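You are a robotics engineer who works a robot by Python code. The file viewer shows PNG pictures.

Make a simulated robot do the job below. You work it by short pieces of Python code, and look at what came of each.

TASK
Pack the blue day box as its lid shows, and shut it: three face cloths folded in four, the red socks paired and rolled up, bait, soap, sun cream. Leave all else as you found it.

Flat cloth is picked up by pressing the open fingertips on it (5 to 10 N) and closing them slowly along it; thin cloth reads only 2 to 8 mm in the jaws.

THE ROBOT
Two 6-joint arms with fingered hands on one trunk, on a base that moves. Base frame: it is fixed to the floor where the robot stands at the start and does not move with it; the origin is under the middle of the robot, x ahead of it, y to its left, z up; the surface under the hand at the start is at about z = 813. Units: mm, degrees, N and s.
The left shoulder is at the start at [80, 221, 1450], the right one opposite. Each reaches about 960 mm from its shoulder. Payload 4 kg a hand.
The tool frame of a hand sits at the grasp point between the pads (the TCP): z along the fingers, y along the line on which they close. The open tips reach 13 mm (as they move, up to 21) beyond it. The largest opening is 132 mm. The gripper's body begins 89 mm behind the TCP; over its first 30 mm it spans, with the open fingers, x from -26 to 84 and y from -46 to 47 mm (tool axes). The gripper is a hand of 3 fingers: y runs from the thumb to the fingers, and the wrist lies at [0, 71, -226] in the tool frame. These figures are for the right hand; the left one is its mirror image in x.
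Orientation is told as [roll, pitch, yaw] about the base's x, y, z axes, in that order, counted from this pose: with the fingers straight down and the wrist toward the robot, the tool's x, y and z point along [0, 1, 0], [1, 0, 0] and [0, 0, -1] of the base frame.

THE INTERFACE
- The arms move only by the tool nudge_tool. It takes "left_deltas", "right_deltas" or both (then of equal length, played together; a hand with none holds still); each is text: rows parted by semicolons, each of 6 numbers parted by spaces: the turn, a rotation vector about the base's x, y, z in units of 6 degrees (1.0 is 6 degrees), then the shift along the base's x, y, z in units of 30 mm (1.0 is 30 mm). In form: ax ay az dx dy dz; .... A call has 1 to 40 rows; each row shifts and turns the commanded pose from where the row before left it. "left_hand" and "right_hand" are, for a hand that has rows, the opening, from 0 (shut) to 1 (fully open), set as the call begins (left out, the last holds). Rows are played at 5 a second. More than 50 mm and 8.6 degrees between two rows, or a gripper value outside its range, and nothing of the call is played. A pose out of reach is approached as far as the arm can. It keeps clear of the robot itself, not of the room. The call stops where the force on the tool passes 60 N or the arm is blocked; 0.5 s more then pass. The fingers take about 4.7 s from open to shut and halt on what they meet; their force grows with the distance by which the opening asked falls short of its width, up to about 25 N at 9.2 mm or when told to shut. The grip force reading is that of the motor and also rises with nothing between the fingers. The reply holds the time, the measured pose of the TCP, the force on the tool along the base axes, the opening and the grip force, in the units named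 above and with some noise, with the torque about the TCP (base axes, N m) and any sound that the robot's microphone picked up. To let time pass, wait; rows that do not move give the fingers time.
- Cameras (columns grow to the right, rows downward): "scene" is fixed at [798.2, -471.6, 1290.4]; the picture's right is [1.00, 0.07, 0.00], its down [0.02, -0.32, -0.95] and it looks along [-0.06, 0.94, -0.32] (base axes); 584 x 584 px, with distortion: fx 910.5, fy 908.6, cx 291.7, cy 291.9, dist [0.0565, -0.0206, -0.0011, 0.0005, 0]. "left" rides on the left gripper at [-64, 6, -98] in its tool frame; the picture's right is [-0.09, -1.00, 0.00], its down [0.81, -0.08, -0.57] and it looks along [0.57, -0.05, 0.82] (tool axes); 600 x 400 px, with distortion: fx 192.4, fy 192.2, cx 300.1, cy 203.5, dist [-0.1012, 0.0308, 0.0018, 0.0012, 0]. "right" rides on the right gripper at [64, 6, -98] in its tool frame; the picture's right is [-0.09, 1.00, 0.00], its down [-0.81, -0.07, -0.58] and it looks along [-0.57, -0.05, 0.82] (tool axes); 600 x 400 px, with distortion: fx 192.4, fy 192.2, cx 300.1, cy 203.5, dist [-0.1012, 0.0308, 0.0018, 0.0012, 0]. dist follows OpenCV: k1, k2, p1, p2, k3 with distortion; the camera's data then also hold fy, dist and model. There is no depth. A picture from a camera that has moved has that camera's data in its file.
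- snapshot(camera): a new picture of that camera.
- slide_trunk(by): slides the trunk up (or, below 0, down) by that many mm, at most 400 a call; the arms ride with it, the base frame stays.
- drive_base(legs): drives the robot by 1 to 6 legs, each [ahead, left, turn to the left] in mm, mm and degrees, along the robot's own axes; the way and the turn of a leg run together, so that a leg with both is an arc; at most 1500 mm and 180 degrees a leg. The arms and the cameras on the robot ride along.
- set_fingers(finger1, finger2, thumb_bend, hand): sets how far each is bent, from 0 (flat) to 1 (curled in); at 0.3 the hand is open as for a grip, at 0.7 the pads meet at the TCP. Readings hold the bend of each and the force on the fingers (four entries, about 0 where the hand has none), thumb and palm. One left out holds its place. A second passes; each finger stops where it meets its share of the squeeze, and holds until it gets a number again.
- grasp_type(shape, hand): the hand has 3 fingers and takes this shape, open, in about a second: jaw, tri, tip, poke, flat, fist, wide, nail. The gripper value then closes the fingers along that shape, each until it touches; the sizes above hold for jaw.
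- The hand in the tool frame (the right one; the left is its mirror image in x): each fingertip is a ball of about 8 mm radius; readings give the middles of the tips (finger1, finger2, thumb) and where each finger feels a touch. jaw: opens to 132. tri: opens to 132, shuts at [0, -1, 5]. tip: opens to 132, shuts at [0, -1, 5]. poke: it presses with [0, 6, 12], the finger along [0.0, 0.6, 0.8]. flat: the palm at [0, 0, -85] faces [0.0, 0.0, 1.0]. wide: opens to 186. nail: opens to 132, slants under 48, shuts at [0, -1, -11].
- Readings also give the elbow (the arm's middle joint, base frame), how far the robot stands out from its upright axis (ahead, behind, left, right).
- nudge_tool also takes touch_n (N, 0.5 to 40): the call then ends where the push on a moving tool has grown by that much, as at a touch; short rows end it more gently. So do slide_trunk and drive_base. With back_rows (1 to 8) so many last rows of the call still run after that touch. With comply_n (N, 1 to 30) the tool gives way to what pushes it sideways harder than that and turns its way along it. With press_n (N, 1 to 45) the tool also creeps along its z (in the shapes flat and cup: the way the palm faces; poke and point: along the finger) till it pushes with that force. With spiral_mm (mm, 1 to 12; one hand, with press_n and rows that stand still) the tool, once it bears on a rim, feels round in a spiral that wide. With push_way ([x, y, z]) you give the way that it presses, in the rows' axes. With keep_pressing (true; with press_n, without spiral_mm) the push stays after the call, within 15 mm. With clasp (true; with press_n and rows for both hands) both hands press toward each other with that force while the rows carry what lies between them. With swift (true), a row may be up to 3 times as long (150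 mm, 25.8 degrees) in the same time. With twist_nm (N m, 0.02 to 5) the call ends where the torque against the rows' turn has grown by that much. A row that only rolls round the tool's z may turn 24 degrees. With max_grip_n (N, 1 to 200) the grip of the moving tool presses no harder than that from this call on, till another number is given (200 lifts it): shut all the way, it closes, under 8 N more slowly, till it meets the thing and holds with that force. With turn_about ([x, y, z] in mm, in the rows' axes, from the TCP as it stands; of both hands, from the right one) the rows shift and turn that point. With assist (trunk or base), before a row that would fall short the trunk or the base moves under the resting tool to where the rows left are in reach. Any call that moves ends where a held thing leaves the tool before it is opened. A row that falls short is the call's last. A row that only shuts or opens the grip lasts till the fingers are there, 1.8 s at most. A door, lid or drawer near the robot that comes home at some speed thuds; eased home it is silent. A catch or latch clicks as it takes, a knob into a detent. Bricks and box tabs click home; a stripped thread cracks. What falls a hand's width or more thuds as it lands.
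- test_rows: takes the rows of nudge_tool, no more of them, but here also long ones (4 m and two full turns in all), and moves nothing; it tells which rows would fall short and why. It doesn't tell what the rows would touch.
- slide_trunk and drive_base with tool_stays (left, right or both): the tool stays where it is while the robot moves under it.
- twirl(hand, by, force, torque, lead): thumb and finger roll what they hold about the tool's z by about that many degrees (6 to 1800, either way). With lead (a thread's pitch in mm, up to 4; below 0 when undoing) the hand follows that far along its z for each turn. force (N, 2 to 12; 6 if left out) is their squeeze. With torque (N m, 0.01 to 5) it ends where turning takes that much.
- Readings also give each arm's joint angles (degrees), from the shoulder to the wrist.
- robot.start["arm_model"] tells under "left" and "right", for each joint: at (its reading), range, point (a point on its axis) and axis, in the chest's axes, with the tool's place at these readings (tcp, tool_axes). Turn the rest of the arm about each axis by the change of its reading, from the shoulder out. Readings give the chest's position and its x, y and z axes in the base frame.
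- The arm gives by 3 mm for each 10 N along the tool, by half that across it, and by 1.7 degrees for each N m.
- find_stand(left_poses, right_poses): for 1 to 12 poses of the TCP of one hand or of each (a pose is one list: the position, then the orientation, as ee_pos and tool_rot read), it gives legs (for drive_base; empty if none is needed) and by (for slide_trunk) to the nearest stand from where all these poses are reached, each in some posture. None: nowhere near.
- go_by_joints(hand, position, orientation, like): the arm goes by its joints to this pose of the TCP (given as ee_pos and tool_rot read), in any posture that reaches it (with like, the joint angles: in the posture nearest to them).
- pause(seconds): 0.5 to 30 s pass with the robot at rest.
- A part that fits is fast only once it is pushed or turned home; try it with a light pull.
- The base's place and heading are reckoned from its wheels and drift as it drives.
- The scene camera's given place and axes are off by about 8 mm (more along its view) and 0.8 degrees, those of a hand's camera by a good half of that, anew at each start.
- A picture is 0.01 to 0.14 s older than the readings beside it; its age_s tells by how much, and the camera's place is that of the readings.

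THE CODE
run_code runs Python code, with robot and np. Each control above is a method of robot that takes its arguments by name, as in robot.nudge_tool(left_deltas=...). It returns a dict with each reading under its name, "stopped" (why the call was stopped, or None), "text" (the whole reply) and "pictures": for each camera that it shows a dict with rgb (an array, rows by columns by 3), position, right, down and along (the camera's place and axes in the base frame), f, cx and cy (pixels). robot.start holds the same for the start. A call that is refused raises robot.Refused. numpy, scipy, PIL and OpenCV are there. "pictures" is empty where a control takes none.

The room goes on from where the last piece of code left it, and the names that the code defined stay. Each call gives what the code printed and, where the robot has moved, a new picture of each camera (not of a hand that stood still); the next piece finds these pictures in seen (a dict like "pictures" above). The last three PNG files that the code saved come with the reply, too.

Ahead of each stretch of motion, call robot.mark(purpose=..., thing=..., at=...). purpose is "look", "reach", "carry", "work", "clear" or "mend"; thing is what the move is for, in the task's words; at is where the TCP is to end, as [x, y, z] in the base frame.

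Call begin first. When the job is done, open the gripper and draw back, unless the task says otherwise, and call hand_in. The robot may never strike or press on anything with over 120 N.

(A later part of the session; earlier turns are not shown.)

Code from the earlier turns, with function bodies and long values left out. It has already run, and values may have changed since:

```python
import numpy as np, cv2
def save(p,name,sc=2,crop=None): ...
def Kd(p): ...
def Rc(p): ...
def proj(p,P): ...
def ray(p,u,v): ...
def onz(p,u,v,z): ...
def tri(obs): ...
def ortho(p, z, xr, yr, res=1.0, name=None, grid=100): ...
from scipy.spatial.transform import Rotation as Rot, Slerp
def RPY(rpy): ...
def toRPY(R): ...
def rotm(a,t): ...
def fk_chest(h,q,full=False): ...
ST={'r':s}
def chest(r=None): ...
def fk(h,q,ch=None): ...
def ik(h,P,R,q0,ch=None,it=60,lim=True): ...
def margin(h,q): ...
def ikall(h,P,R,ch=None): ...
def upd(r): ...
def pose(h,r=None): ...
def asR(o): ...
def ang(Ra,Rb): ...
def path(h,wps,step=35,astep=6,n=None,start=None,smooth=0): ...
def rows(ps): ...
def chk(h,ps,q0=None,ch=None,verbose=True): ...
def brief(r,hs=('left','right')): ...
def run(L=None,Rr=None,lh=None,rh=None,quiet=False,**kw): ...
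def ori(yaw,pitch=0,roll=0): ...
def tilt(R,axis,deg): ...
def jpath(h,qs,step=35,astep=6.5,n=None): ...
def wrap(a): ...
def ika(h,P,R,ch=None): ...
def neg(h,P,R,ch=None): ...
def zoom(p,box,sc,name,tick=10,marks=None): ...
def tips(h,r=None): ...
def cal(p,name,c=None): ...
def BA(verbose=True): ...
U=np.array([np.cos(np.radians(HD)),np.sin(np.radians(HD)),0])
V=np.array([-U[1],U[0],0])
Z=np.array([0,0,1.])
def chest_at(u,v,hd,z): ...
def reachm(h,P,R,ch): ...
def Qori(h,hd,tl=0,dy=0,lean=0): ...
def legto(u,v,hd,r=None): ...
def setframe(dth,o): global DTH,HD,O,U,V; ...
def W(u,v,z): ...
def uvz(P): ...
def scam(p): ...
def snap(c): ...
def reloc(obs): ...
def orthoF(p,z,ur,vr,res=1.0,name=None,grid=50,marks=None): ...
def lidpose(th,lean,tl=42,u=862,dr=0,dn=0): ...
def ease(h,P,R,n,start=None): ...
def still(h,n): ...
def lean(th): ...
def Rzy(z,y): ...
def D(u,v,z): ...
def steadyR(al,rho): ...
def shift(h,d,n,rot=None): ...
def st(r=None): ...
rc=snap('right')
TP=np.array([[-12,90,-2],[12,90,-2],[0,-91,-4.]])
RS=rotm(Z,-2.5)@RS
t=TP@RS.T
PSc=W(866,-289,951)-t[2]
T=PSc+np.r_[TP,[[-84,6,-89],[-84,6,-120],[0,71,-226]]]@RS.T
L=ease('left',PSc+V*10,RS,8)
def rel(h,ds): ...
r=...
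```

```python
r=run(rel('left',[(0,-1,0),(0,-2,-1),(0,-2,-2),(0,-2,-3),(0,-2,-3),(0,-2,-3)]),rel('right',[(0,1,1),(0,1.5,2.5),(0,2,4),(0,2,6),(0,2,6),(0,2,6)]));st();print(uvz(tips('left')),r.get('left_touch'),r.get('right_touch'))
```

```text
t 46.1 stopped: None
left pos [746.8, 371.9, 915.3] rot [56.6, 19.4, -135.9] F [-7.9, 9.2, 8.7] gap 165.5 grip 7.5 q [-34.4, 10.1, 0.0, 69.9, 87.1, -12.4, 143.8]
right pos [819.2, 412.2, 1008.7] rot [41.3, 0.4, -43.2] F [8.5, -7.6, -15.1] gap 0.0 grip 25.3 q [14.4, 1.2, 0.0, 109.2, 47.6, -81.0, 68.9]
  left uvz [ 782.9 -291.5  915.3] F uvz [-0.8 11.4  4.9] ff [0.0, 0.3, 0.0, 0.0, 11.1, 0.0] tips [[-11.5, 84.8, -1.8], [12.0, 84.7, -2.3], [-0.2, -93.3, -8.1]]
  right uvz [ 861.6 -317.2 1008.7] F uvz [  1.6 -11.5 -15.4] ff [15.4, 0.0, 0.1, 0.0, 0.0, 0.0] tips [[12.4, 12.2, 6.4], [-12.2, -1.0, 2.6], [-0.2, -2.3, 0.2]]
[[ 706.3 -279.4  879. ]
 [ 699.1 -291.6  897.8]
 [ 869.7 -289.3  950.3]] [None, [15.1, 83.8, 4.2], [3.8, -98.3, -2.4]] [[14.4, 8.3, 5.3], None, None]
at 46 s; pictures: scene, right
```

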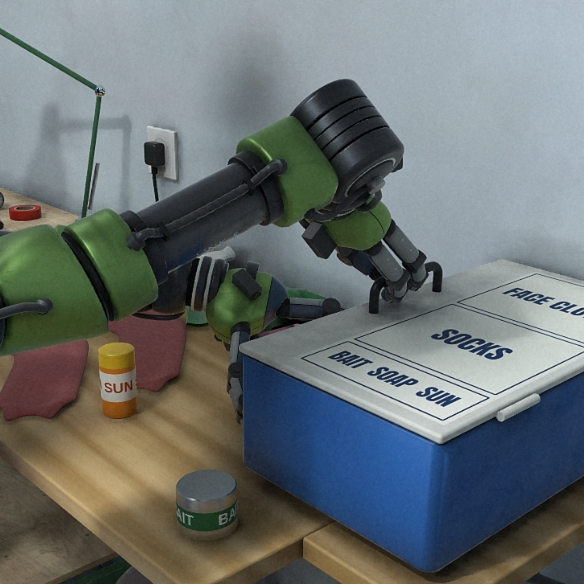

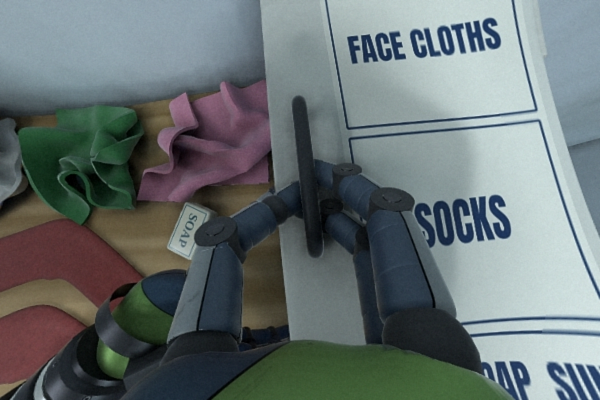

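```python
zoom(rc,(110,90,280,260),6,'a.png',1000)
sc2=snap('scene');zoom(sc2,(200,240,584,584),3.6,'b.png',1000)
lc=snap('left');im=(255*(lc['rgb']/255.)**0.6).astype(np.uint8);zoom(im,(100,60,600,360),3,'c.png',1000)
```

```text
at 46 s; pictures: a.png, b.png, c.png
```

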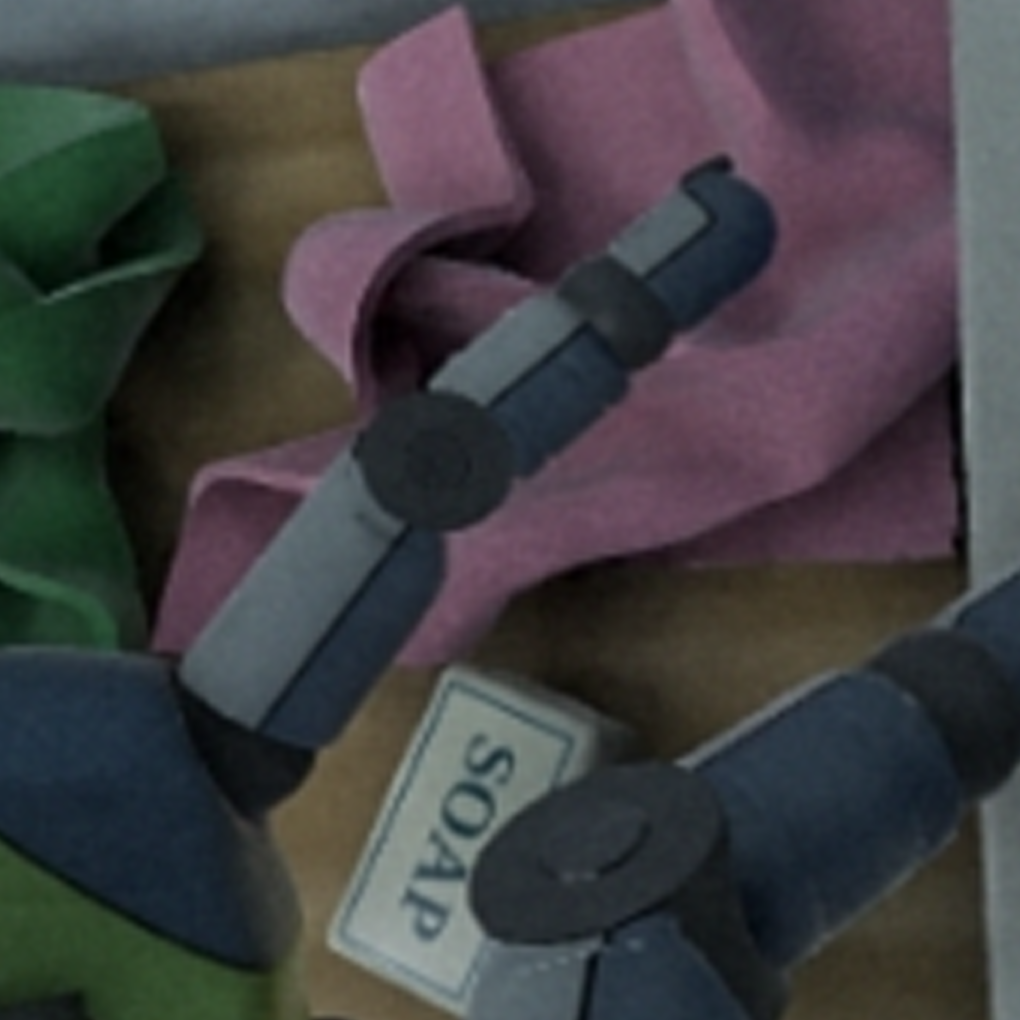

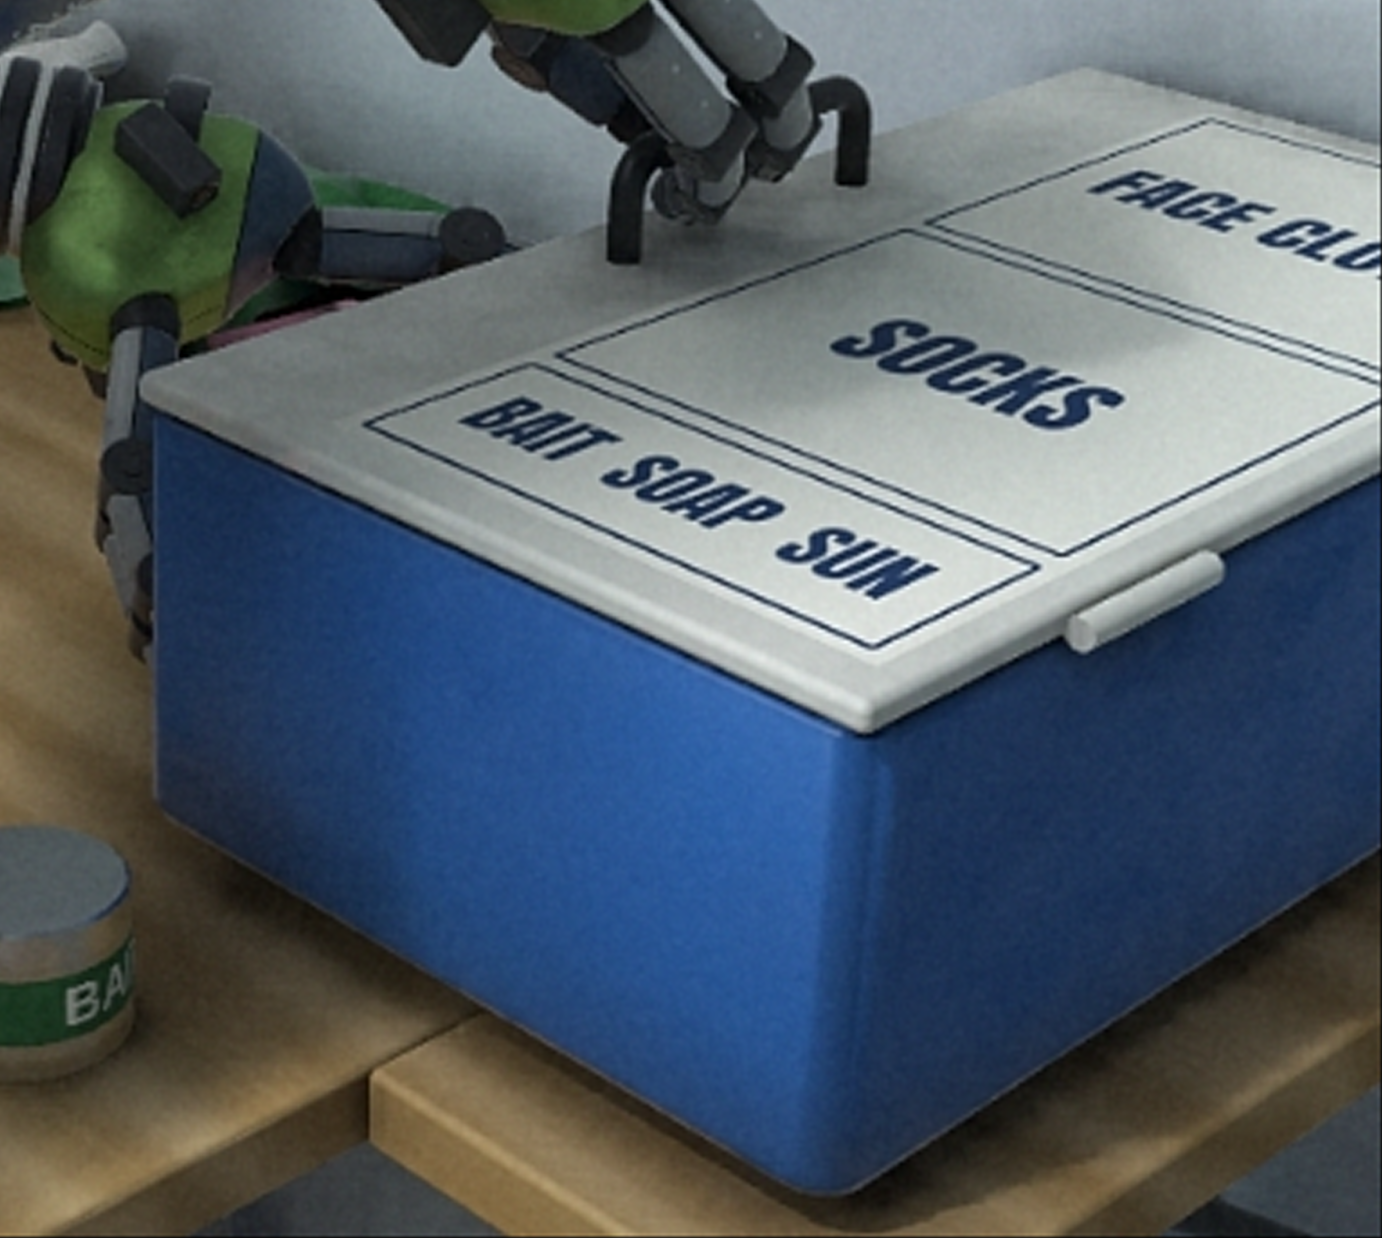

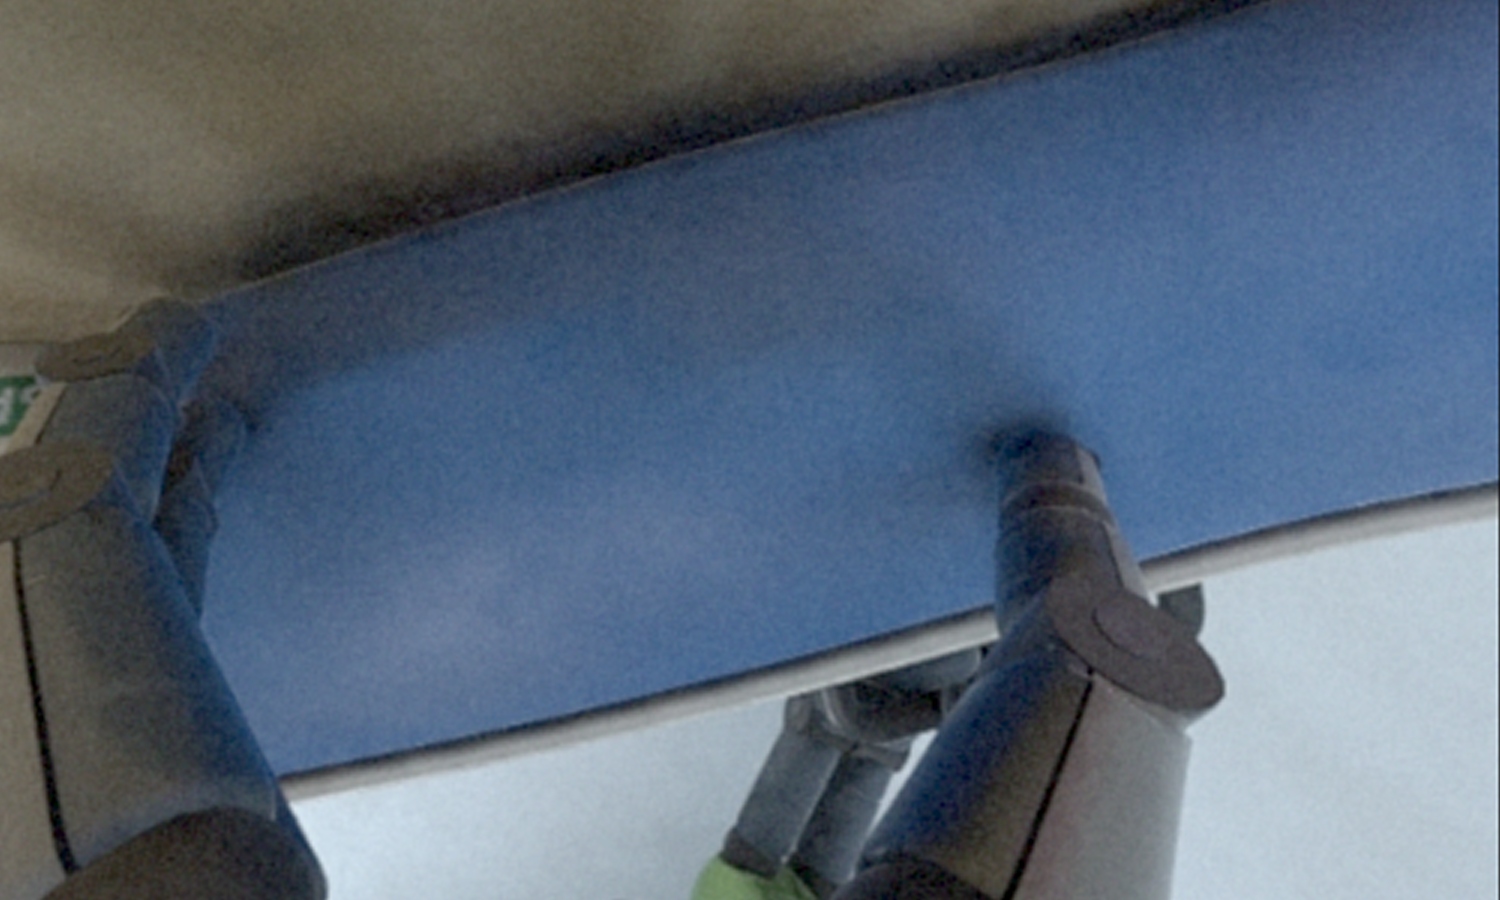

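```python
def seg_d(a,b,c,d):
    t=np.linspace(0,1,25)[:,None];A=a+(b-a)*t;B=c+(d-c)*t
    return np.linalg.norm(A[:,None]-B[None],axis=2).min()
def armpts(h,q,ch=None):
    c,C=ch or chest();P,R,pts,axs=fk_chest(h,q,True)
    return dict(sh=c+C@pts[1],el=c+C@pts[2],wr=c+C@pts[4],tcp=c+C@P,body=c+C@(P+R@[0,0,-110]))
def armgap(qL,qR):
    a=armpts('left',qL);b=armpts('right',qR)
    sa=[(a['el'],a['wr']),(a['wr'],a['body']),(a['body'],a['tcp'])];sb=[(b['el'],b['wr']),(b['wr'],b['body']),(b['body'],b['tcp'])]
    return min(seg_d(*x,*y) for x in sa for y in sb)
for yw in(25,35,45):
    a=np.radians(yw);RE=Rzy(D(np.cos(a),-np.sin(a),0),Z);PE=W(652,-324,910)-RE@[0,-88,-4]
    q=neg('left',PE,RE);print(yw,uvz(PE),q,armgap(q,ST['r']['right_joint angles']),{k:uvz(v).round().tolist() for k,v in armpts('left',q).items()})
a=np.radians(35);RE=Rzy(D(np.cos(a),-np.sin(a),0),Z);PE=W(648,-324,910)-RE@[0,-88,-4]
Pl,Rl=pose('left');sl=Slerp([0,1],Rot.from_matrix([Rl,RE]))
wp=[(Pl+V*22+Z*4,Rl),(W(745,-215,985),sl(0.12).as_matrix()),(W(680,-195,1040),sl(0.5).as_matrix()),(W(625,-240,1045),sl(0.92).as_matrix()),(W(635,-300,1015),RE),(PE,RE)]
L=path('left',wp,step=22,astep=7,smooth=1);Q=chk('left',L)
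for p,q in list(zip(L,Q)):
    T=p[0]+np.array([[-12,80,0],[12,80,0],[0,-88,-4],[-84,6,-100],[0,71,-226]])@p[1].T
    print(uvz(T).round().astype(int).tolist(),q.round(),round(armgap(q,ST['r']['right_joint angles'])))
print(robot.test_rows(left_deltas=rows(L))['text'])
```

```text
25 [ 655.6 -325.7  998. ] [-71.5   0.1   0.   91.6 -38.5 -57.4  54.5] 114.57923218565963 {'sh': [311.0, 125.0, 1471.0], 'el': [325.0, 90.0, 1096.0], 'wr': [452.0, -229.0, 1067.0], 'tcp': [657.0, -324.0, 997.0], 'body': [557.0, -278.0, 997.0]}
35 [ 655.3 -326.3  998. ] [-66.7  -3.4   0.   95.4 -28.7 -49.4  38.9] 147.99706018959517 {'sh': [311.0, 125.0, 1471.0], 'el': [318.0, 112.0, 1094.0], 'wr': [471.0, -195.0, 1068.0], 'tcp': [656.0, -325.0, 997.0], 'body': [566.0, -262.0, 997.0]}
45 [ 654.8 -326.8  998. ] [-60.8  -5.4   0.   97.5 -14.  -43.6  18.5] 160.74133824944377 {'sh': [311.0, 125.0, 1471.0], 'el': [312.0, 124.0, 1094.0], 'wr': [496.0, -166.0, 1068.0], 'tcp': [655.0, -325.0, 997.0], 'body': [578.0, -247.0, 997.0]}
left n 26 err 859.9 margin 0.0 maxdj 11.6 end q [-23.4   6.3   0.  102.3  12.9 -59.7 172. ]
[[711, -281, 879], [704, -294, 898], [865, -293, 947], [789, -162, 899], [685, -97, 1009]] [-34.  11.   0.  69.  89. -13. 142.] 124
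[[709, -262, 886], [702, -275, 905], [863, -274, 953], [787, -143, 906], [683, -78, 1015]] [-32.   8.   0.  73.  82. -15. 149.] 127
[[701, -251, 900], [695, -263, 920], [858, -256, 962], [777, -129, 913], [675, -63, 1024]] [-31.   6.   0.  78.  73. -16. 161.] 129
[[691, -241, 918], [686, -253, 938], [851, -240, 973], [764, -117, 922], [665, -50, 1036]] [-30.   3.   0.  83.  64. -17. 172.] 134
[[681, -232, 936], [678, -243, 957], [843, -224, 984], [750, -106, 933], [654, -37, 1047]] [-28.   0.   0.  88.  57. -18. 172.] 148
[[672, -224, 953], [669, -235, 974], [835, -210, 994], [737, -97, 942], [643, -26, 1058]] [-27.  -2.   0.  93.  51. -20. 172.] 162
[[662, -222, 969], [661, -231, 991], [826, -198, 999], [720, -92, 947], [631, -19, 1065]] [-26.  -4.   0.  97.  46. -22. 172.] 177
[[653, -223, 984], [654, -231, 1007], [817, -189, 999], [702, -93, 949], [618, -16, 1068]] [-25.  -5.   0. 100.  39. -24. 172.] 194
[[644, -225, 998], [647, -231, 1021], [807, -182, 998], [683, -96, 951], [604, -14, 1070]] [-24.  -7.   0. 104.  34. -26. 172.] 209
[[636, -227, 1013], [641, -231, 1036], [796, -176, 997], [664, -99, 954], [590, -13, 1073]] [-23.  -8.   0. 107.  29. -29. 172.] 225
[[629, -228, 1028], [636, -230, 1051], [784, -170, 996], [645, -104, 958], [576, -13, 1077]] [-21.  -8.   0. 111.  26. -33. 172.] 240
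[[623, -228, 1043], [632, -228, 1065], [772, -165, 995], [627, -109, 964], [561, -14, 1081]] [-20.  -9.   0. 114.  23. -37. 172.] 254
[[617, -228, 1058], [628, -226, 1080], [758, -161, 994], [609, -115, 970], [547, -15, 1086]] [-19.  -9.   0. 117.  21. -41. 172.] 267
[[613, -230, 1071], [625, -225, 1091], [745, -161, 992], [592, -123, 977], [533, -18, 1089]] [-18. -10.   0. 119.  20. -45. 172.] 279
[[611, -234, 1081], [624, -228, 1099], [732, -165, 987], [576, -136, 981], [520, -26, 1090]] [-18.  -9.   0. 121.  18. -48. 172.] 286
[[609, -240, 1088], [623, -231, 1105], [719, -171, 980], [562, -151, 985], [508, -37, 1091]] [-17.  -9.   0. 121.  17. -51. 172.] 292
[[608, -244, 1095], [623, -234, 1111], [705, -179, 975], [548, -166, 990], [497, -47, 1092]] [-17.  -8.   0. 122.  16. -54. 172.] 297
[[607, -248, 1102], [623, -236, 1115], [692, -187, 970], [536, -181, 997], [485, -58, 1094]] [-17.  -7.   0. 122.  16. -57. 172.] 301
[[607, -252, 1108], [623, -238, 1119], [677, -196, 965], [524, -196, 1005], [474, -69, 1096]] [-16.  -7.   0. 122.  16. -60. 172.] 305
[[607, -254, 1113], [623, -239, 1122], [663, -205, 962], [513, -211, 1013], [464, -79, 1099]] [-16.  -6.   0. 122.  17. -62. 172.] 309
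[[607, -256, 1118], [623, -239, 1124], [649, -216, 960], [504, -225, 1023], [454, -90, 1103]] [-15.  -5.   0. 121.  18. -64. 172.] 313
[[609, -260, 1119], [625, -242, 1124], [637, -229, 956], [498, -241, 1031], [446, -104, 1106]] [-15.  -5.   0. 119.  19. -65. 172.] 313
[[613, -272, 1115], [628, -254, 1117], [633, -247, 949], [497, -260, 1030], [445, -121, 1102]] [-16.  -3.   0. 117.  18. -65. 172.] 304
[[619, -288, 1107], [634, -269, 1108], [632, -268, 940], [500, -282, 1027], [447, -142, 1095]] [-18.  -1.   0. 114.  17. -65. 172.] 290
[[627, -304, 1098], [641, -284, 1098], [633, -290, 930], [505, -304, 1022], [450, -163, 1088]] [-19.   2.   0. 110.  16. -64. 172.] 275
[[635, -320, 1088], [649, -300, 1088], [639, -308, 920], [512, -322, 1014], [457, -181, 1079]] [-22.   4.   0. 106.  14. -63. 172.] 259
[[644, -336, 1078], [658, -316, 1078], [648, -324, 910], [521, -338, 1004], [466, -197, 1069]] [-23.   6.   0. 102.  13. -60. 172.] 243
left hand would fall short: row 4, 5, 6, 7, 8, 9, 10, 11, 12, 14, 18, 19, 20, 21, 22, 23, 24, 25 (row 4: joint 6 at its end (1 is at the shoulder); short by 12.0 mm and 2.0 degrees; another posture of the arm reaches the last pose; with assist the robot looks for a place from which the rows are in reach)
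left fingertips at the last pose, as now bent (base frame): [[685.0, 234.0, 1078.0], [678.0, 257.0, 1077.0], [681.0, 247.0, 900.0]]
at 46 s; pictures: scene
```

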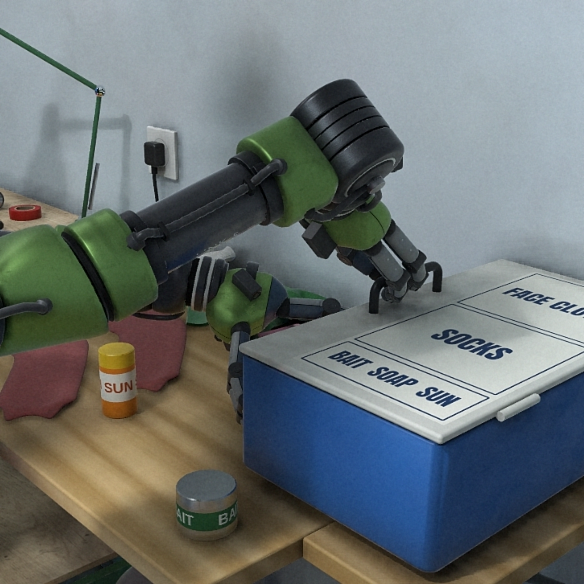

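```python
def dense_j(h,qs,m=30):
    P0_,R0_=pose(h);Pf,Rf=fk(h,ST['r'][h+'_joint angles']);off=P0_-Pf
    from scipy.interpolate import PchipInterpolator
    qs=np.array(qs,float);S=np.r_[0,np.cumsum(np.abs(np.diff(qs,axis=0)).max(1)**0.7)]
    f=PchipInterpolator(S,qs);return [(fk(h,f(t))[0]+off,fk(h,f(t))[1]) for t in np.linspace(0,S[-1],m*len(qs))[1:]]
def near(h,P,R,qref):
    return min(ika(h,P,R),key=lambda q:np.abs(wrap(q-np.array(qref))).max())
a=np.radians(37);RE=Rzy(D(np.cos(a),-np.sin(a),0),Z);PE=W(645,-322,912)-RE@[0,-88,-4]
qE=neg('left',PE,RE);q0=np.array(ST['r']['left_joint angles'])
q1=np.array([-28,1,0,88,72,-24,135]);q2=np.array([-30,-6,0,110,35,-45,95]);q3=np.array([-52,-6,0,108,-12,-50,52])
L=path('left',dense_j('left',[q0,q1,q2,q3,qE]),step=24,astep=7.5);Q=chk('left',L)
for p,q in list(zip(L,Q))[::1]:
    T=p[0]+np.array([[-12,80,0],[12,80,0],[0,-88,-4],[-84,6,-100],[0,71,-226]])@p[1].T
    print(uvz(T).round().astype(int).tolist(),q.round(),round(armgap(q,ST['r']['right_joint angles'])))
print(robot.test_rows(left_deltas=rows(L))['text'])
```

```text
left n 33 err 0.0 margin 29.6 maxdj 4.9 end q [-65.8  -4.5   0.   96.5 -26.4 -48.   35.6]
[[711, -281, 879], [704, -294, 898], [865, -293, 947], [789, -162, 899], [685, -97, 1009]] [-34.  11.   0.  69.  89. -13. 142.] 124
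[[714, -255, 882], [705, -268, 900], [862, -273, 960], [793, -139, 913], [682, -76, 1017]] [-32.   8.   0.  74.  86. -15. 140.] 127
[[715, -228, 884], [705, -242, 900], [856, -255, 972], [794, -116, 928], [677, -56, 1027]] [-30.   5.   0.  79.  82. -18. 139.] 135
[[716, -202, 886], [703, -217, 900], [847, -242, 984], [795, -97, 946], [671, -41, 1039]] [-28.   3.   0.  83.  77. -22. 136.] 145
[[716, -184, 888], [701, -199, 900], [836, -239, 993], [793, -89, 964], [664, -34, 1050]] [-28.   1.   0.  87.  73. -24. 133.] 153
[[717, -170, 892], [701, -186, 901], [824, -240, 1002], [792, -86, 982], [658, -32, 1062]] [-28.   0.   0.  90.  69. -27. 131.] 158
[[720, -157, 898], [702, -172, 904], [814, -241, 1009], [790, -84, 1000], [653, -30, 1073]] [-28.  -1.   0.  93.  66. -29. 127.] 162
[[724, -143, 904], [706, -158, 907], [805, -241, 1016], [788, -83, 1018], [648, -28, 1084]] [-28.  -2.   0.  96.  62. -32. 124.] 166
[[730, -129, 912], [711, -143, 913], [797, -240, 1021], [786, -82, 1036], [642, -27, 1094]] [-28.  -3.   0.  99.  59. -34. 120.] 170
[[737, -115, 922], [717, -129, 919], [790, -238, 1025], [784, -82, 1053], [637, -26, 1104]] [-28.  -3.   0. 101.  56. -36. 116.] 174
[[745, -102, 932], [725, -114, 926], [784, -235, 1027], [781, -83, 1070], [633, -25, 1113]] [-28.  -4.   0. 103.  52. -38. 113.] 179
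[[753, -89, 943], [733, -100, 935], [780, -232, 1029], [777, -83, 1085], [628, -24, 1121]] [-29.  -5.   0. 105.  49. -40. 109.] 183
[[761, -76, 955], [742, -85, 945], [777, -227, 1028], [774, -85, 1098], [624, -24, 1128]] [-29.  -5.   0. 107.  45. -42. 105.] 188
[[770, -64, 968], [751, -72, 954], [775, -222, 1026], [771, -87, 1110], [621, -24, 1133]] [-29.  -5.   0. 108.  42. -43. 101.] 194
[[779, -53, 979], [761, -59, 964], [776, -216, 1022], [768, -90, 1118], [618, -25, 1137]] [-29.  -6.   0. 109.  38. -44.  97.] 200
[[788, -43, 990], [771, -47, 973], [778, -210, 1015], [767, -94, 1123], [617, -27, 1137]] [-30.  -6.   0. 109.  34. -45.  93.] 206
[[796, -38, 1001], [780, -39, 983], [780, -206, 1007], [763, -102, 1126], [615, -31, 1137]] [-30.  -6.   0. 109.  30. -46.  89.] 210
[[801, -37, 1013], [787, -36, 994], [779, -204, 1000], [758, -112, 1128], [612, -37, 1137]] [-32.  -6.   0. 109.  26. -46.  85.] 211
[[805, -41, 1026], [793, -37, 1006], [778, -204, 995], [751, -125, 1129], [608, -44, 1136]] [-33.  -6.   0. 109.  22. -47.  81.] 208
[[807, -48, 1039], [796, -41, 1019], [775, -206, 989], [743, -139, 1129], [603, -52, 1136]] [-35.  -6.   0. 109.  18. -47.  78.] 204
[[808, -59, 1052], [798, -50, 1032], [771, -209, 985], [733, -155, 1129], [597, -62, 1135]] [-36.  -6.   0. 109.  14. -48.  74.] 197
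[[806, -73, 1066], [799, -61, 1046], [767, -214, 982], [721, -171, 1127], [590, -71, 1134]] [-38.  -6.   0. 109.  10. -48.  71.] 188
[[802, -90, 1079], [797, -76, 1060], [761, -219, 979], [708, -188, 1125], [583, -82, 1133]] [-41.  -6.   0. 109.   6. -49.  67.] 177
[[797, -109, 1091], [793, -93, 1073], [755, -226, 977], [694, -205, 1122], [574, -92, 1132]] [-43.  -6.   0. 108.   2. -49.  64.] 164
[[788, -130, 1103], [787, -113, 1087], [749, -234, 976], [679, -222, 1117], [565, -103, 1130]] [-45.  -6.   0. 108.  -2. -49.  60.] 151
[[778, -153, 1113], [779, -134, 1099], [741, -242, 975], [662, -238, 1112], [555, -113, 1128]] [-48.  -6.   0. 108.  -6. -49.  57.] 137
[[765, -178, 1123], [768, -158, 1110], [733, -252, 975], [644, -254, 1106], [545, -124, 1126]] [-50.  -6.   0. 108.  -9. -49.  53.] 123
[[749, -203, 1130], [755, -182, 1119], [723, -262, 974], [626, -269, 1099], [534, -134, 1123]] [-53.  -6.   0. 107. -13. -49.  50.] 110
[[733, -229, 1129], [740, -208, 1120], [712, -273, 967], [607, -283, 1085], [523, -145, 1116]] [-55.  -6.   0. 106. -16. -49.  47.] 103
[[716, -253, 1122], [725, -232, 1115], [700, -284, 957], [589, -295, 1069], [513, -155, 1107]] [-57.  -5.   0. 104. -19. -49.  44.] 105
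[[699, -275, 1112], [710, -254, 1107], [688, -293, 945], [572, -306, 1052], [503, -164, 1097]] [-60.  -5.   0. 102. -21. -49.  42.] 114
[[682, -295, 1101], [694, -275, 1098], [676, -302, 932], [556, -315, 1035], [493, -172, 1087]] [-62.  -5.   0. 100. -23. -49.  39.] 127
[[664, -314, 1089], [678, -294, 1087], [663, -311, 920], [539, -322, 1018], [483, -179, 1077]] [-64.  -5.   0.  98. -25. -48.  38.] 145
[[645, -331, 1076], [660, -312, 1076], [649, -319, 908], [522, -329, 1002], [472, -186, 1067]] [-66.  -5.   0.  97. -26. -48.  36.] 156
every row is in reach
left fingertips at the last pose, as now bent (base frame): [[681.0, 238.0, 1077.0], [676.0, 262.0, 1076.0], [678.0, 251.0, 899.0]]
at 46 s; pictures: scene
```

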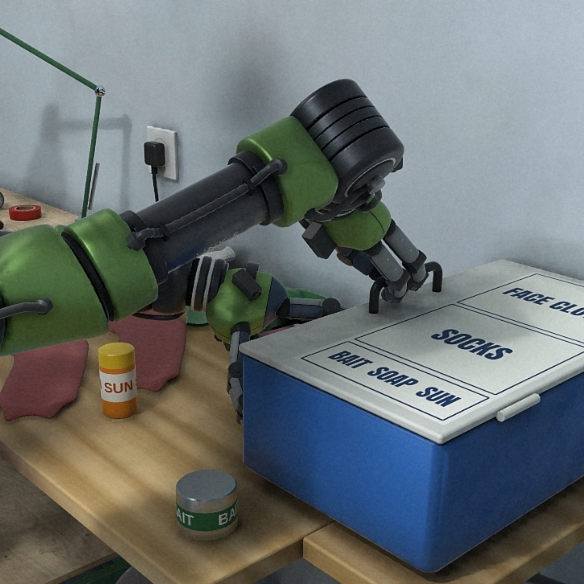

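```python
from scipy.interpolate import PchipInterpolator
def curve(h,pts,Rs,tp=None,tr=None,step=28,astep=7,m=120):
    pts=np.array([pose(h)[0]]+[np.asarray(p,float) for p in pts])
    if tp is None:
        tp=np.r_[0,np.cumsum(np.linalg.norm(np.diff(pts,axis=0),axis=1))];tp/=tp[-1]
    f=PchipInterpolator(tp,pts);Rs=[pose(h)[1]]+[asR(x) for x in Rs]
    sl=Slerp(np.linspace(0,1,len(Rs)) if tr is None else tr,Rot.from_matrix(Rs))
    return path(h,[(f(t),sl(t).as_matrix()) for t in np.linspace(0,1,m)[1:]],step,astep)
Rs=[p[1] for p in L[1:]]
tr=np.r_[0,np.linspace(0.12,0.88,len(Rs))];tr=np.r_[tr,1];Rs=Rs+[Rs[-1]]
Pl=pose('left')[0]
L2=curve('left',[Pl+V*22+Z*3,W(755,-220,990),W(700,-180,1040),W(635,-225,1045),W(625,-295,1020),PE],Rs,tp=[0,.12,.3,.5,.72,.88,1],tr=tr,step=24,astep=8)
Q=chk('left',L2)
for p,q in list(zip(L2,Q)):
    T=p[0]+np.array([[-12,80,0],[12,80,0],[0,-88,-4],[-84,6,-100],[0,71,-226]])@p[1].T
    print(uvz(T).round().astype(int).tolist(),q.round(),round(armgap(q,ST['r']['right_joint angles'])))
print(robot.test_rows(left_deltas=rows(L2))['text'])
```

```text
left n 32 err 0.0 margin 27.6 maxdj 9.7 end q [-66.7  -4.5   0.   97.1 -26.9 -48.9  36.2]
[[711, -281, 879], [704, -294, 898], [865, -293, 947], [789, -162, 899], [685, -97, 1009]] [-34.  11.   0.  69.  89. -13. 142.] 124
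[[715, -256, 877], [705, -269, 895], [862, -274, 956], [794, -140, 908], [683, -77, 1013]] [-32.   8.   0.  72.  89. -15. 137.] 129
[[717, -243, 877], [706, -257, 892], [856, -274, 968], [796, -133, 925], [677, -74, 1023]] [-32.   7.   0.  76.  85. -16. 134.] 130
[[720, -229, 882], [707, -244, 895], [848, -274, 982], [798, -128, 947], [673, -72, 1038]] [-32.   6.   0.  80.  77. -18. 134.] 129
[[723, -215, 891], [708, -230, 901], [838, -275, 997], [799, -124, 971], [669, -69, 1055]] [-32.   4.   0.  85.  69. -21. 135.] 128
[[725, -200, 902], [708, -215, 910], [828, -275, 1013], [799, -121, 997], [664, -66, 1074]] [-32.   3.   0.  89.  63. -24. 135.] 128
[[728, -186, 915], [710, -201, 920], [816, -276, 1027], [795, -119, 1023], [657, -64, 1093]] [-32.   2.   0.  94.  57. -28. 134.] 129
[[730, -173, 929], [711, -187, 930], [804, -276, 1039], [790, -119, 1047], [648, -64, 1109]] [-33.   1.   0.  98.  52. -31. 132.] 131
[[731, -160, 941], [712, -174, 939], [791, -277, 1047], [783, -120, 1069], [638, -64, 1123]] [-33.  -0.   0. 101.  47. -33. 130.] 134
[[732, -149, 953], [712, -162, 948], [778, -277, 1052], [773, -123, 1088], [626, -66, 1135]] [-35.  -2.   0. 105.  43. -35. 127.] 138
[[731, -138, 966], [711, -149, 959], [764, -277, 1056], [761, -127, 1106], [612, -68, 1145]] [-36.  -3.   0. 108.  38. -37. 124.] 143
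[[729, -127, 980], [710, -137, 970], [749, -275, 1058], [747, -131, 1123], [597, -70, 1155]] [-38.  -4.   0. 111.  33. -39. 122.] 148
[[726, -118, 995], [707, -126, 983], [735, -274, 1059], [732, -136, 1137], [581, -74, 1163]] [-40.  -6.   0. 114.  27. -41. 119.] 154
[[723, -110, 1010], [705, -116, 995], [722, -272, 1058], [716, -143, 1150], [565, -78, 1170]] [-42.  -7.   0. 116.  21. -43. 118.] 160
[[718, -104, 1025], [702, -108, 1008], [711, -270, 1054], [700, -151, 1159], [550, -85, 1175]] [-45.  -8.   0. 118.  15. -45. 116.] 164
[[715, -101, 1038], [699, -102, 1020], [700, -268, 1049], [685, -162, 1165], [536, -92, 1177]] [-47.  -9.   0. 119.   9. -46. 114.] 168
[[713, -101, 1050], [699, -100, 1031], [692, -268, 1041], [672, -173, 1167], [525, -99, 1176]] [-50.  -9.   0. 119.   4. -48. 111.] 171
[[711, -104, 1060], [698, -100, 1041], [684, -268, 1032], [659, -186, 1166], [515, -107, 1173]] [-52. -10.   0. 119.  -0. -49. 108.] 172
[[707, -110, 1070], [696, -103, 1050], [675, -268, 1023], [644, -200, 1163], [504, -114, 1169]] [-54. -10.   0. 119.  -5. -51. 104.] 173
[[702, -118, 1080], [693, -109, 1060], [666, -269, 1014], [628, -213, 1158], [492, -121, 1164]] [-57. -11.   0. 118.  -9. -52. 101.] 173
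[[695, -128, 1089], [688, -117, 1069], [656, -269, 1006], [611, -226, 1151], [479, -127, 1158]] [-59. -11.   0. 118. -13. -53.  97.] 174
[[687, -140, 1097], [681, -126, 1078], [646, -270, 997], [593, -238, 1143], [467, -132, 1151]] [-62. -12.   0. 117. -16. -53.  94.] 172
[[678, -153, 1104], [674, -137, 1086], [637, -270, 989], [575, -249, 1134], [455, -136, 1144]] [-64. -12.   0. 116. -20. -54.  90.] 169
[[668, -167, 1110], [667, -149, 1094], [628, -270, 982], [558, -258, 1124], [445, -139, 1137]] [-66. -13.   0. 116. -23. -54.  85.] 167
[[658, -181, 1115], [659, -162, 1101], [622, -269, 976], [541, -265, 1113], [436, -140, 1129]] [-68. -13.   0. 115. -26. -55.  81.] 166
[[648, -195, 1119], [652, -175, 1107], [617, -267, 970], [527, -270, 1101], [428, -139, 1121]] [-69. -14.   0. 114. -28. -54.  76.] 167
[[638, -210, 1122], [644, -189, 1111], [613, -266, 965], [514, -274, 1088], [424, -138, 1114]] [-70. -14.   0. 113. -30. -54.  70.] 167
[[630, -230, 1121], [638, -209, 1113], [611, -269, 958], [504, -280, 1074], [422, -141, 1107]] [-70. -14.   0. 112. -30. -54.  64.] 165
[[623, -254, 1116], [633, -233, 1111], [610, -277, 950], [496, -289, 1059], [424, -147, 1102]] [-71. -13.   0. 110. -30. -54.  56.] 157
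[[619, -279, 1109], [631, -259, 1107], [613, -286, 941], [492, -298, 1043], [430, -155, 1096]] [-70. -12.   0. 108. -29. -53.  48.] 151
[[618, -301, 1102], [632, -282, 1101], [620, -292, 933], [494, -302, 1029], [441, -159, 1092]] [-69. -10.   0. 106. -27. -53.  38.] 151
[[628, -318, 1091], [642, -299, 1091], [632, -306, 923], [505, -316, 1017], [454, -173, 1082]] [-68.  -8.   0. 102. -27. -51.  36.] 155
[[641, -334, 1080], [655, -315, 1080], [645, -322, 912], [518, -331, 1006], [468, -188, 1071]] [-67.  -5.   0.  97. -27. -49.  36.] 150
every row is in reach
left fingertips at the last pose, as now bent (base frame): [[680.0, 233.0, 1080.0], [675.0, 257.0, 1079.0], [677.0, 246.0, 902.0]]
at 46 s; pictures: scene
```

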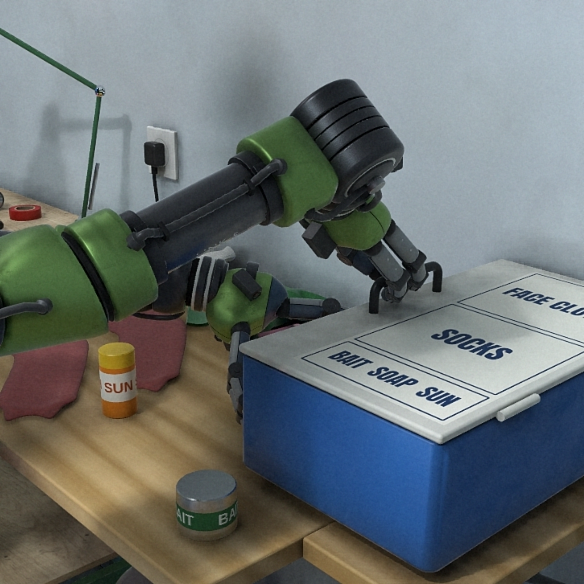

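```python
tr=np.r_[0,np.linspace(0.15,0.88,len(Rs)-1),1]
L2=curve('left',[Pl+V*25+Z*5,W(765,-190,1005),W(705,-155,1050),W(635,-215,1048),W(622,-292,1022),PE+V*4],Rs,tp=[0,.1,.3,.5,.72,.88,1],tr=tr,step=26,astep=8)
Q=chk('left',L2)
for p,q in list(zip(L2,Q))[:18]:
    T=p[0]+np.array([[-12,70,0],[12,70,0],[0,-75,0],[-84,6,-100]])@p[1].T
    print(uvz(T).round().astype(int).tolist(),round(armgap(q,ST['r']['right_joint angles'])))
tr_=robot.test_rows(left_deltas=rows(L2))['text'];print(tr_[:80])
```

```text
left n 32 err 0.0 margin 23.9 maxdj 9.8 end q [-66.4  -5.1   0.   97.6 -26.6 -48.8  35.9]
[[721, -281, 883], [713, -294, 901], [854, -295, 940], [789, -162, 899]] 124
[[723, -254, 885], [714, -267, 903], [852, -272, 949], [792, -136, 908]] 129
[[723, -233, 898], [713, -246, 915], [849, -254, 966], [793, -117, 927]] 130
[[726, -215, 906], [715, -230, 921], [844, -248, 985], [797, -105, 952]] 130
[[730, -198, 916], [716, -214, 929], [838, -243, 1003], [800, -96, 979]] 132
[[733, -182, 928], [718, -197, 938], [831, -240, 1019], [802, -89, 1006]] 135
[[736, -166, 940], [719, -181, 947], [822, -237, 1034], [802, -85, 1032]] 139
[[739, -151, 952], [720, -166, 956], [812, -235, 1046], [799, -82, 1056]] 144
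[[740, -139, 962], [721, -153, 963], [800, -235, 1053], [793, -83, 1077]] 149
[[739, -128, 972], [720, -141, 970], [787, -234, 1059], [784, -85, 1097]] 155
[[738, -117, 984], [718, -129, 979], [773, -233, 1064], [772, -88, 1116]] 161
[[734, -106, 997], [715, -117, 988], [758, -231, 1067], [757, -92, 1133]] 167
[[731, -98, 1010], [711, -107, 999], [744, -230, 1069], [742, -98, 1148]] 173
[[726, -91, 1022], [708, -98, 1009], [731, -229, 1068], [725, -106, 1160]] 179
[[722, -86, 1035], [704, -91, 1019], [719, -228, 1066], [709, -116, 1170]] 183
[[718, -84, 1046], [702, -86, 1029], [710, -228, 1061], [694, -128, 1176]] 186
[[716, -85, 1056], [701, -85, 1037], [702, -230, 1053], [680, -142, 1178]] 187
[[714, -90, 1065], [700, -87, 1045], [695, -232, 1045], [667, -158, 1176]] 186
every row is in reach
left fingertips at the last pose, as now bent (base frame)
at 46 s; pictures: scene
```

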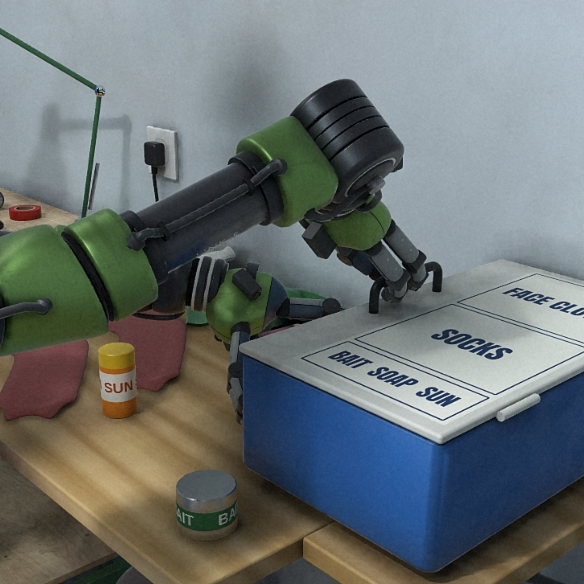

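```python
Pl,Rl=pose('left')
pre=[(Pl+V*d,Rl) for d in(0,1.5,3,5,8,13)]
LL=pre+L2[1:]
robot.mark(purpose="reach",thing="blue day box (to steady it)",at=list(PE.round()))
r=run(LL,rel('right',[(0,-1,-4),(0,-2,-8),(0,-3,-11),(0,-4,-14),(0,-4,-16)]),lh=0.86);st();print(uvz(tips('left')))
```

```text
t 47.8 stopped: stopped in row 3 (left hand): the held thing left the tool; the commanded pose is now the measured one
left pos [743.1, 374.7, 911.9] rot [56.6, 18.5, -135.7] F [-0.1, 5.0, 5.4] gap 158.0 grip 0.1 q [-33.9, 9.9, 0.0, 69.8, 85.1, -12.6, 146.2]
right pos [819.6, 410.2, 1001.6] rot [41.4, 0.6, -43.4] F [0.2, -3.4, -7.1] gap 0.0 grip 25.0 q [14.7, 0.8, 0.0, 108.3, 48.0, -80.2, 67.9]
  left uvz [ 782.4 -286.9  911.9] F uvz [1.4 2.8 1.6] ff [0.0, 0.1, 0.1, 0.1, 3.3, 0.0] tips [[-11.6, 88.2, -3.1], [11.5, 87.9, -4.5], [0.5, -90.4, -5.3]]
  right uvz [ 860.4 -318.9 1001.6] F uvz [-0.9 -2.5 -7.4] ff [12.0, 0.1, 0.0, 0.1, 0.0, 0.1] tips [[12.3, 8.8, 7.1], [-12.0, -2.2, 0.4], [-0.2, -2.3, 0.2]]
[[ 701.9 -273.7  876.3]
 [ 695.2 -285.   895.5]
 [ 867.2 -287.   943.7]]
at 48 s; pictures: scene, right, left
```

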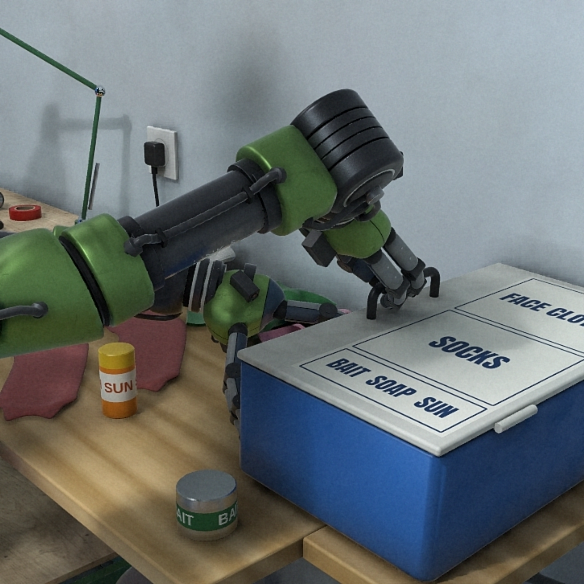

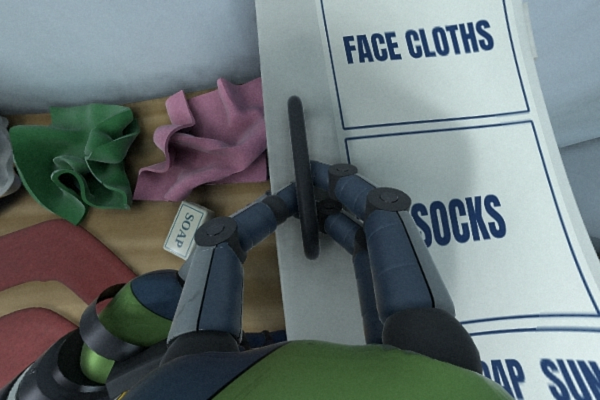

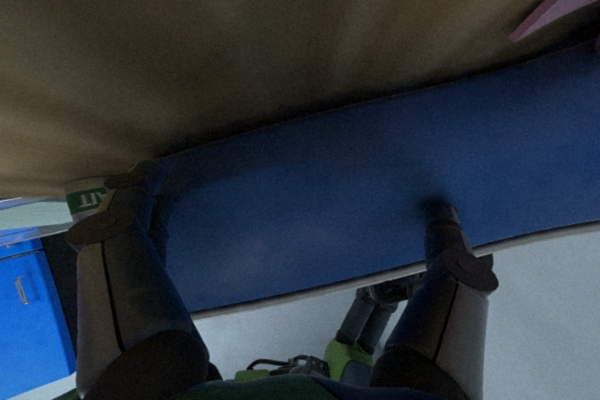

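```python
Pl,Rl=pose('left')
L2=curve('left',[Pl+V*25+Z*8,W(765,-190,1005),W(705,-155,1050),W(635,-215,1048),W(622,-296,1022),PE-V*8],Rs,tp=[0,.1,.3,.5,.72,.88,1],tr=tr,step=26,astep=8)
chk('left',L2)
r=run(L2,rel('right',[(0,0,-2),(0,0,-4),(0,0,-5)]));st();print(uvz(tips('left')))
```

```text
left n 33 err 0.0 margin 23.9 maxdj 9.8 end q [-67.2  -3.4   0.   95.9 -27.3 -49.1  36.9]
t 55.1 stopped: None
left pos [685.9, 243.5, 1000.4] rot [145.9, -89.5, -135.4] F [0.6, 1.7, 3.9] gap 160.8 grip 0.0 q [-68.2, -3.3, 0.0, 95.7, -29.0, -49.4, 38.5]
right pos [819.2, 410.9, 998.0] rot [41.4, 0.6, -43.4] F [-0.8, 0.3, -4.1] gap 0.0 grip 25.5 q [14.6, 0.7, 0.0, 107.7, 48.0, -79.6, 67.4]
  left uvz [ 647.3 -334.  1000.4] F uvz [-0.6  0.   0.1] ff [0.0, 0.0, 0.0, 0.0, 0.1, 0.0] tips [[-11.6, 88.2, -3.1], [12.1, 87.3, -3.1], [0.1, -89.4, -5.0]]
  right uvz [ 860.7 -318.1  998. ] F uvz [ 1.1  0.7 -4.4] ff [11.1, 0.1, 0.0, 0.1, 0.0, 0.0] tips [[12.1, 5.7, 5.7], [-11.5, -2.9, 1.3], [0.2, -2.7, 0.1]]
[[ 637.1 -341.4 1088.5]
 [ 651.3 -322.4 1087.7]
 [ 644.1 -330.9  911. ]]
at 55 s; pictures: scene, right, left
```

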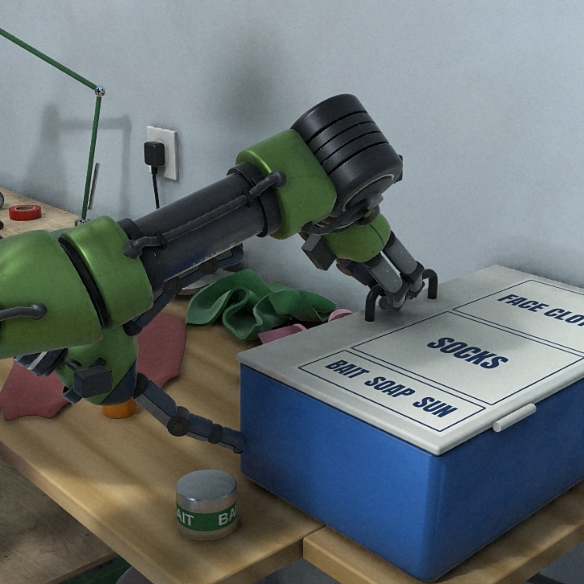

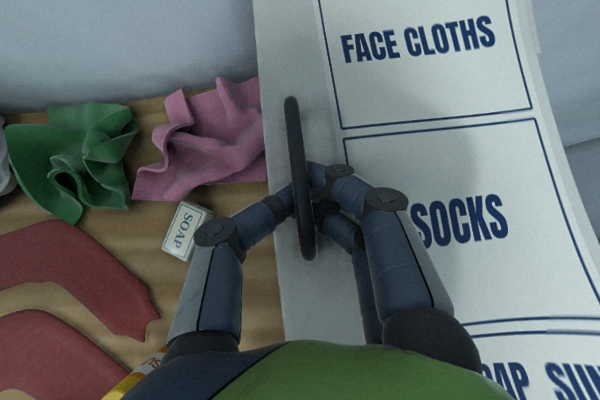

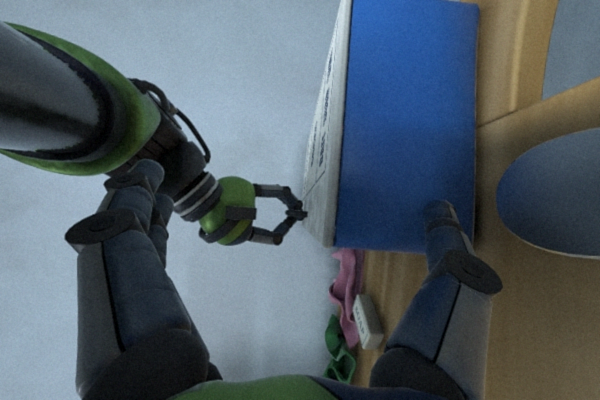

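```python
print(r['left_bend'])
FL0=np.array(r['left_force'])
robot.mark(purpose="work",thing="blue day box (to steady it)",at=list((pose('left')[0]+U*32).round()))
r=upd(robot.set_fingers(finger1=0.5,finger2=0.5,hand='left'));print(r['left_bend'],uvz(tips('left')))
r=run(shift('left',U*45-Z*3,12),touch_n=14);st();print(uvz(tips('left')),r.get('left_touch'))
```

```text
[0.17, 0.17, 0.32]
[0.46, 0.46, 0.32] [[ 645.3 -348.2 1047.4]
 [ 660.  -328.2 1047.3]
 [ 643.8 -330.6  911. ]]
t 58.9 stopped: stopped in row 10 (left hand): the force on the tool changed by as much as was asked; the commanded pose now lies on the row's line, as far along as the tool got
left pos [700.9, 260.3, 998.5] rot [-23.3, -89.0, 33.6] F [-2.4, -1.1, 4.8] gap 117.5 grip 2.4 q [-64.7, -1.7, 0.0, 94.6, -24.3, -49.0, 33.4]
  left uvz [ 669.8 -333.6  998.5] F uvz [-4.1  0.3  0.9] ff [0.0, 0.0, 0.1, 0.0, 4.1, 0.1] tips [[-11.5, 40.8, 5.4], [11.8, 40.6, 5.1], [-0.1, -89.7, -5.0]]
  right uvz [ 862.2 -318.8  997.2] F uvz [ 2.   0.8 -4.8] ff [10.7, 0.0, 0.0, 0.0, 0.1, 0.0] tips [[12.1, 5.7, 5.7], [-11.5, -2.9, 1.3], [-0.1, -3.1, 0.8]]
[[ 667.9 -346.2 1039.3]
 [ 681.7 -327.4 1038.9]
 [ 664.2 -330.3  908.9]] [None, None, [3.6, -90.5, 0.4]]
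at 59 s; pictures: scene, left
```

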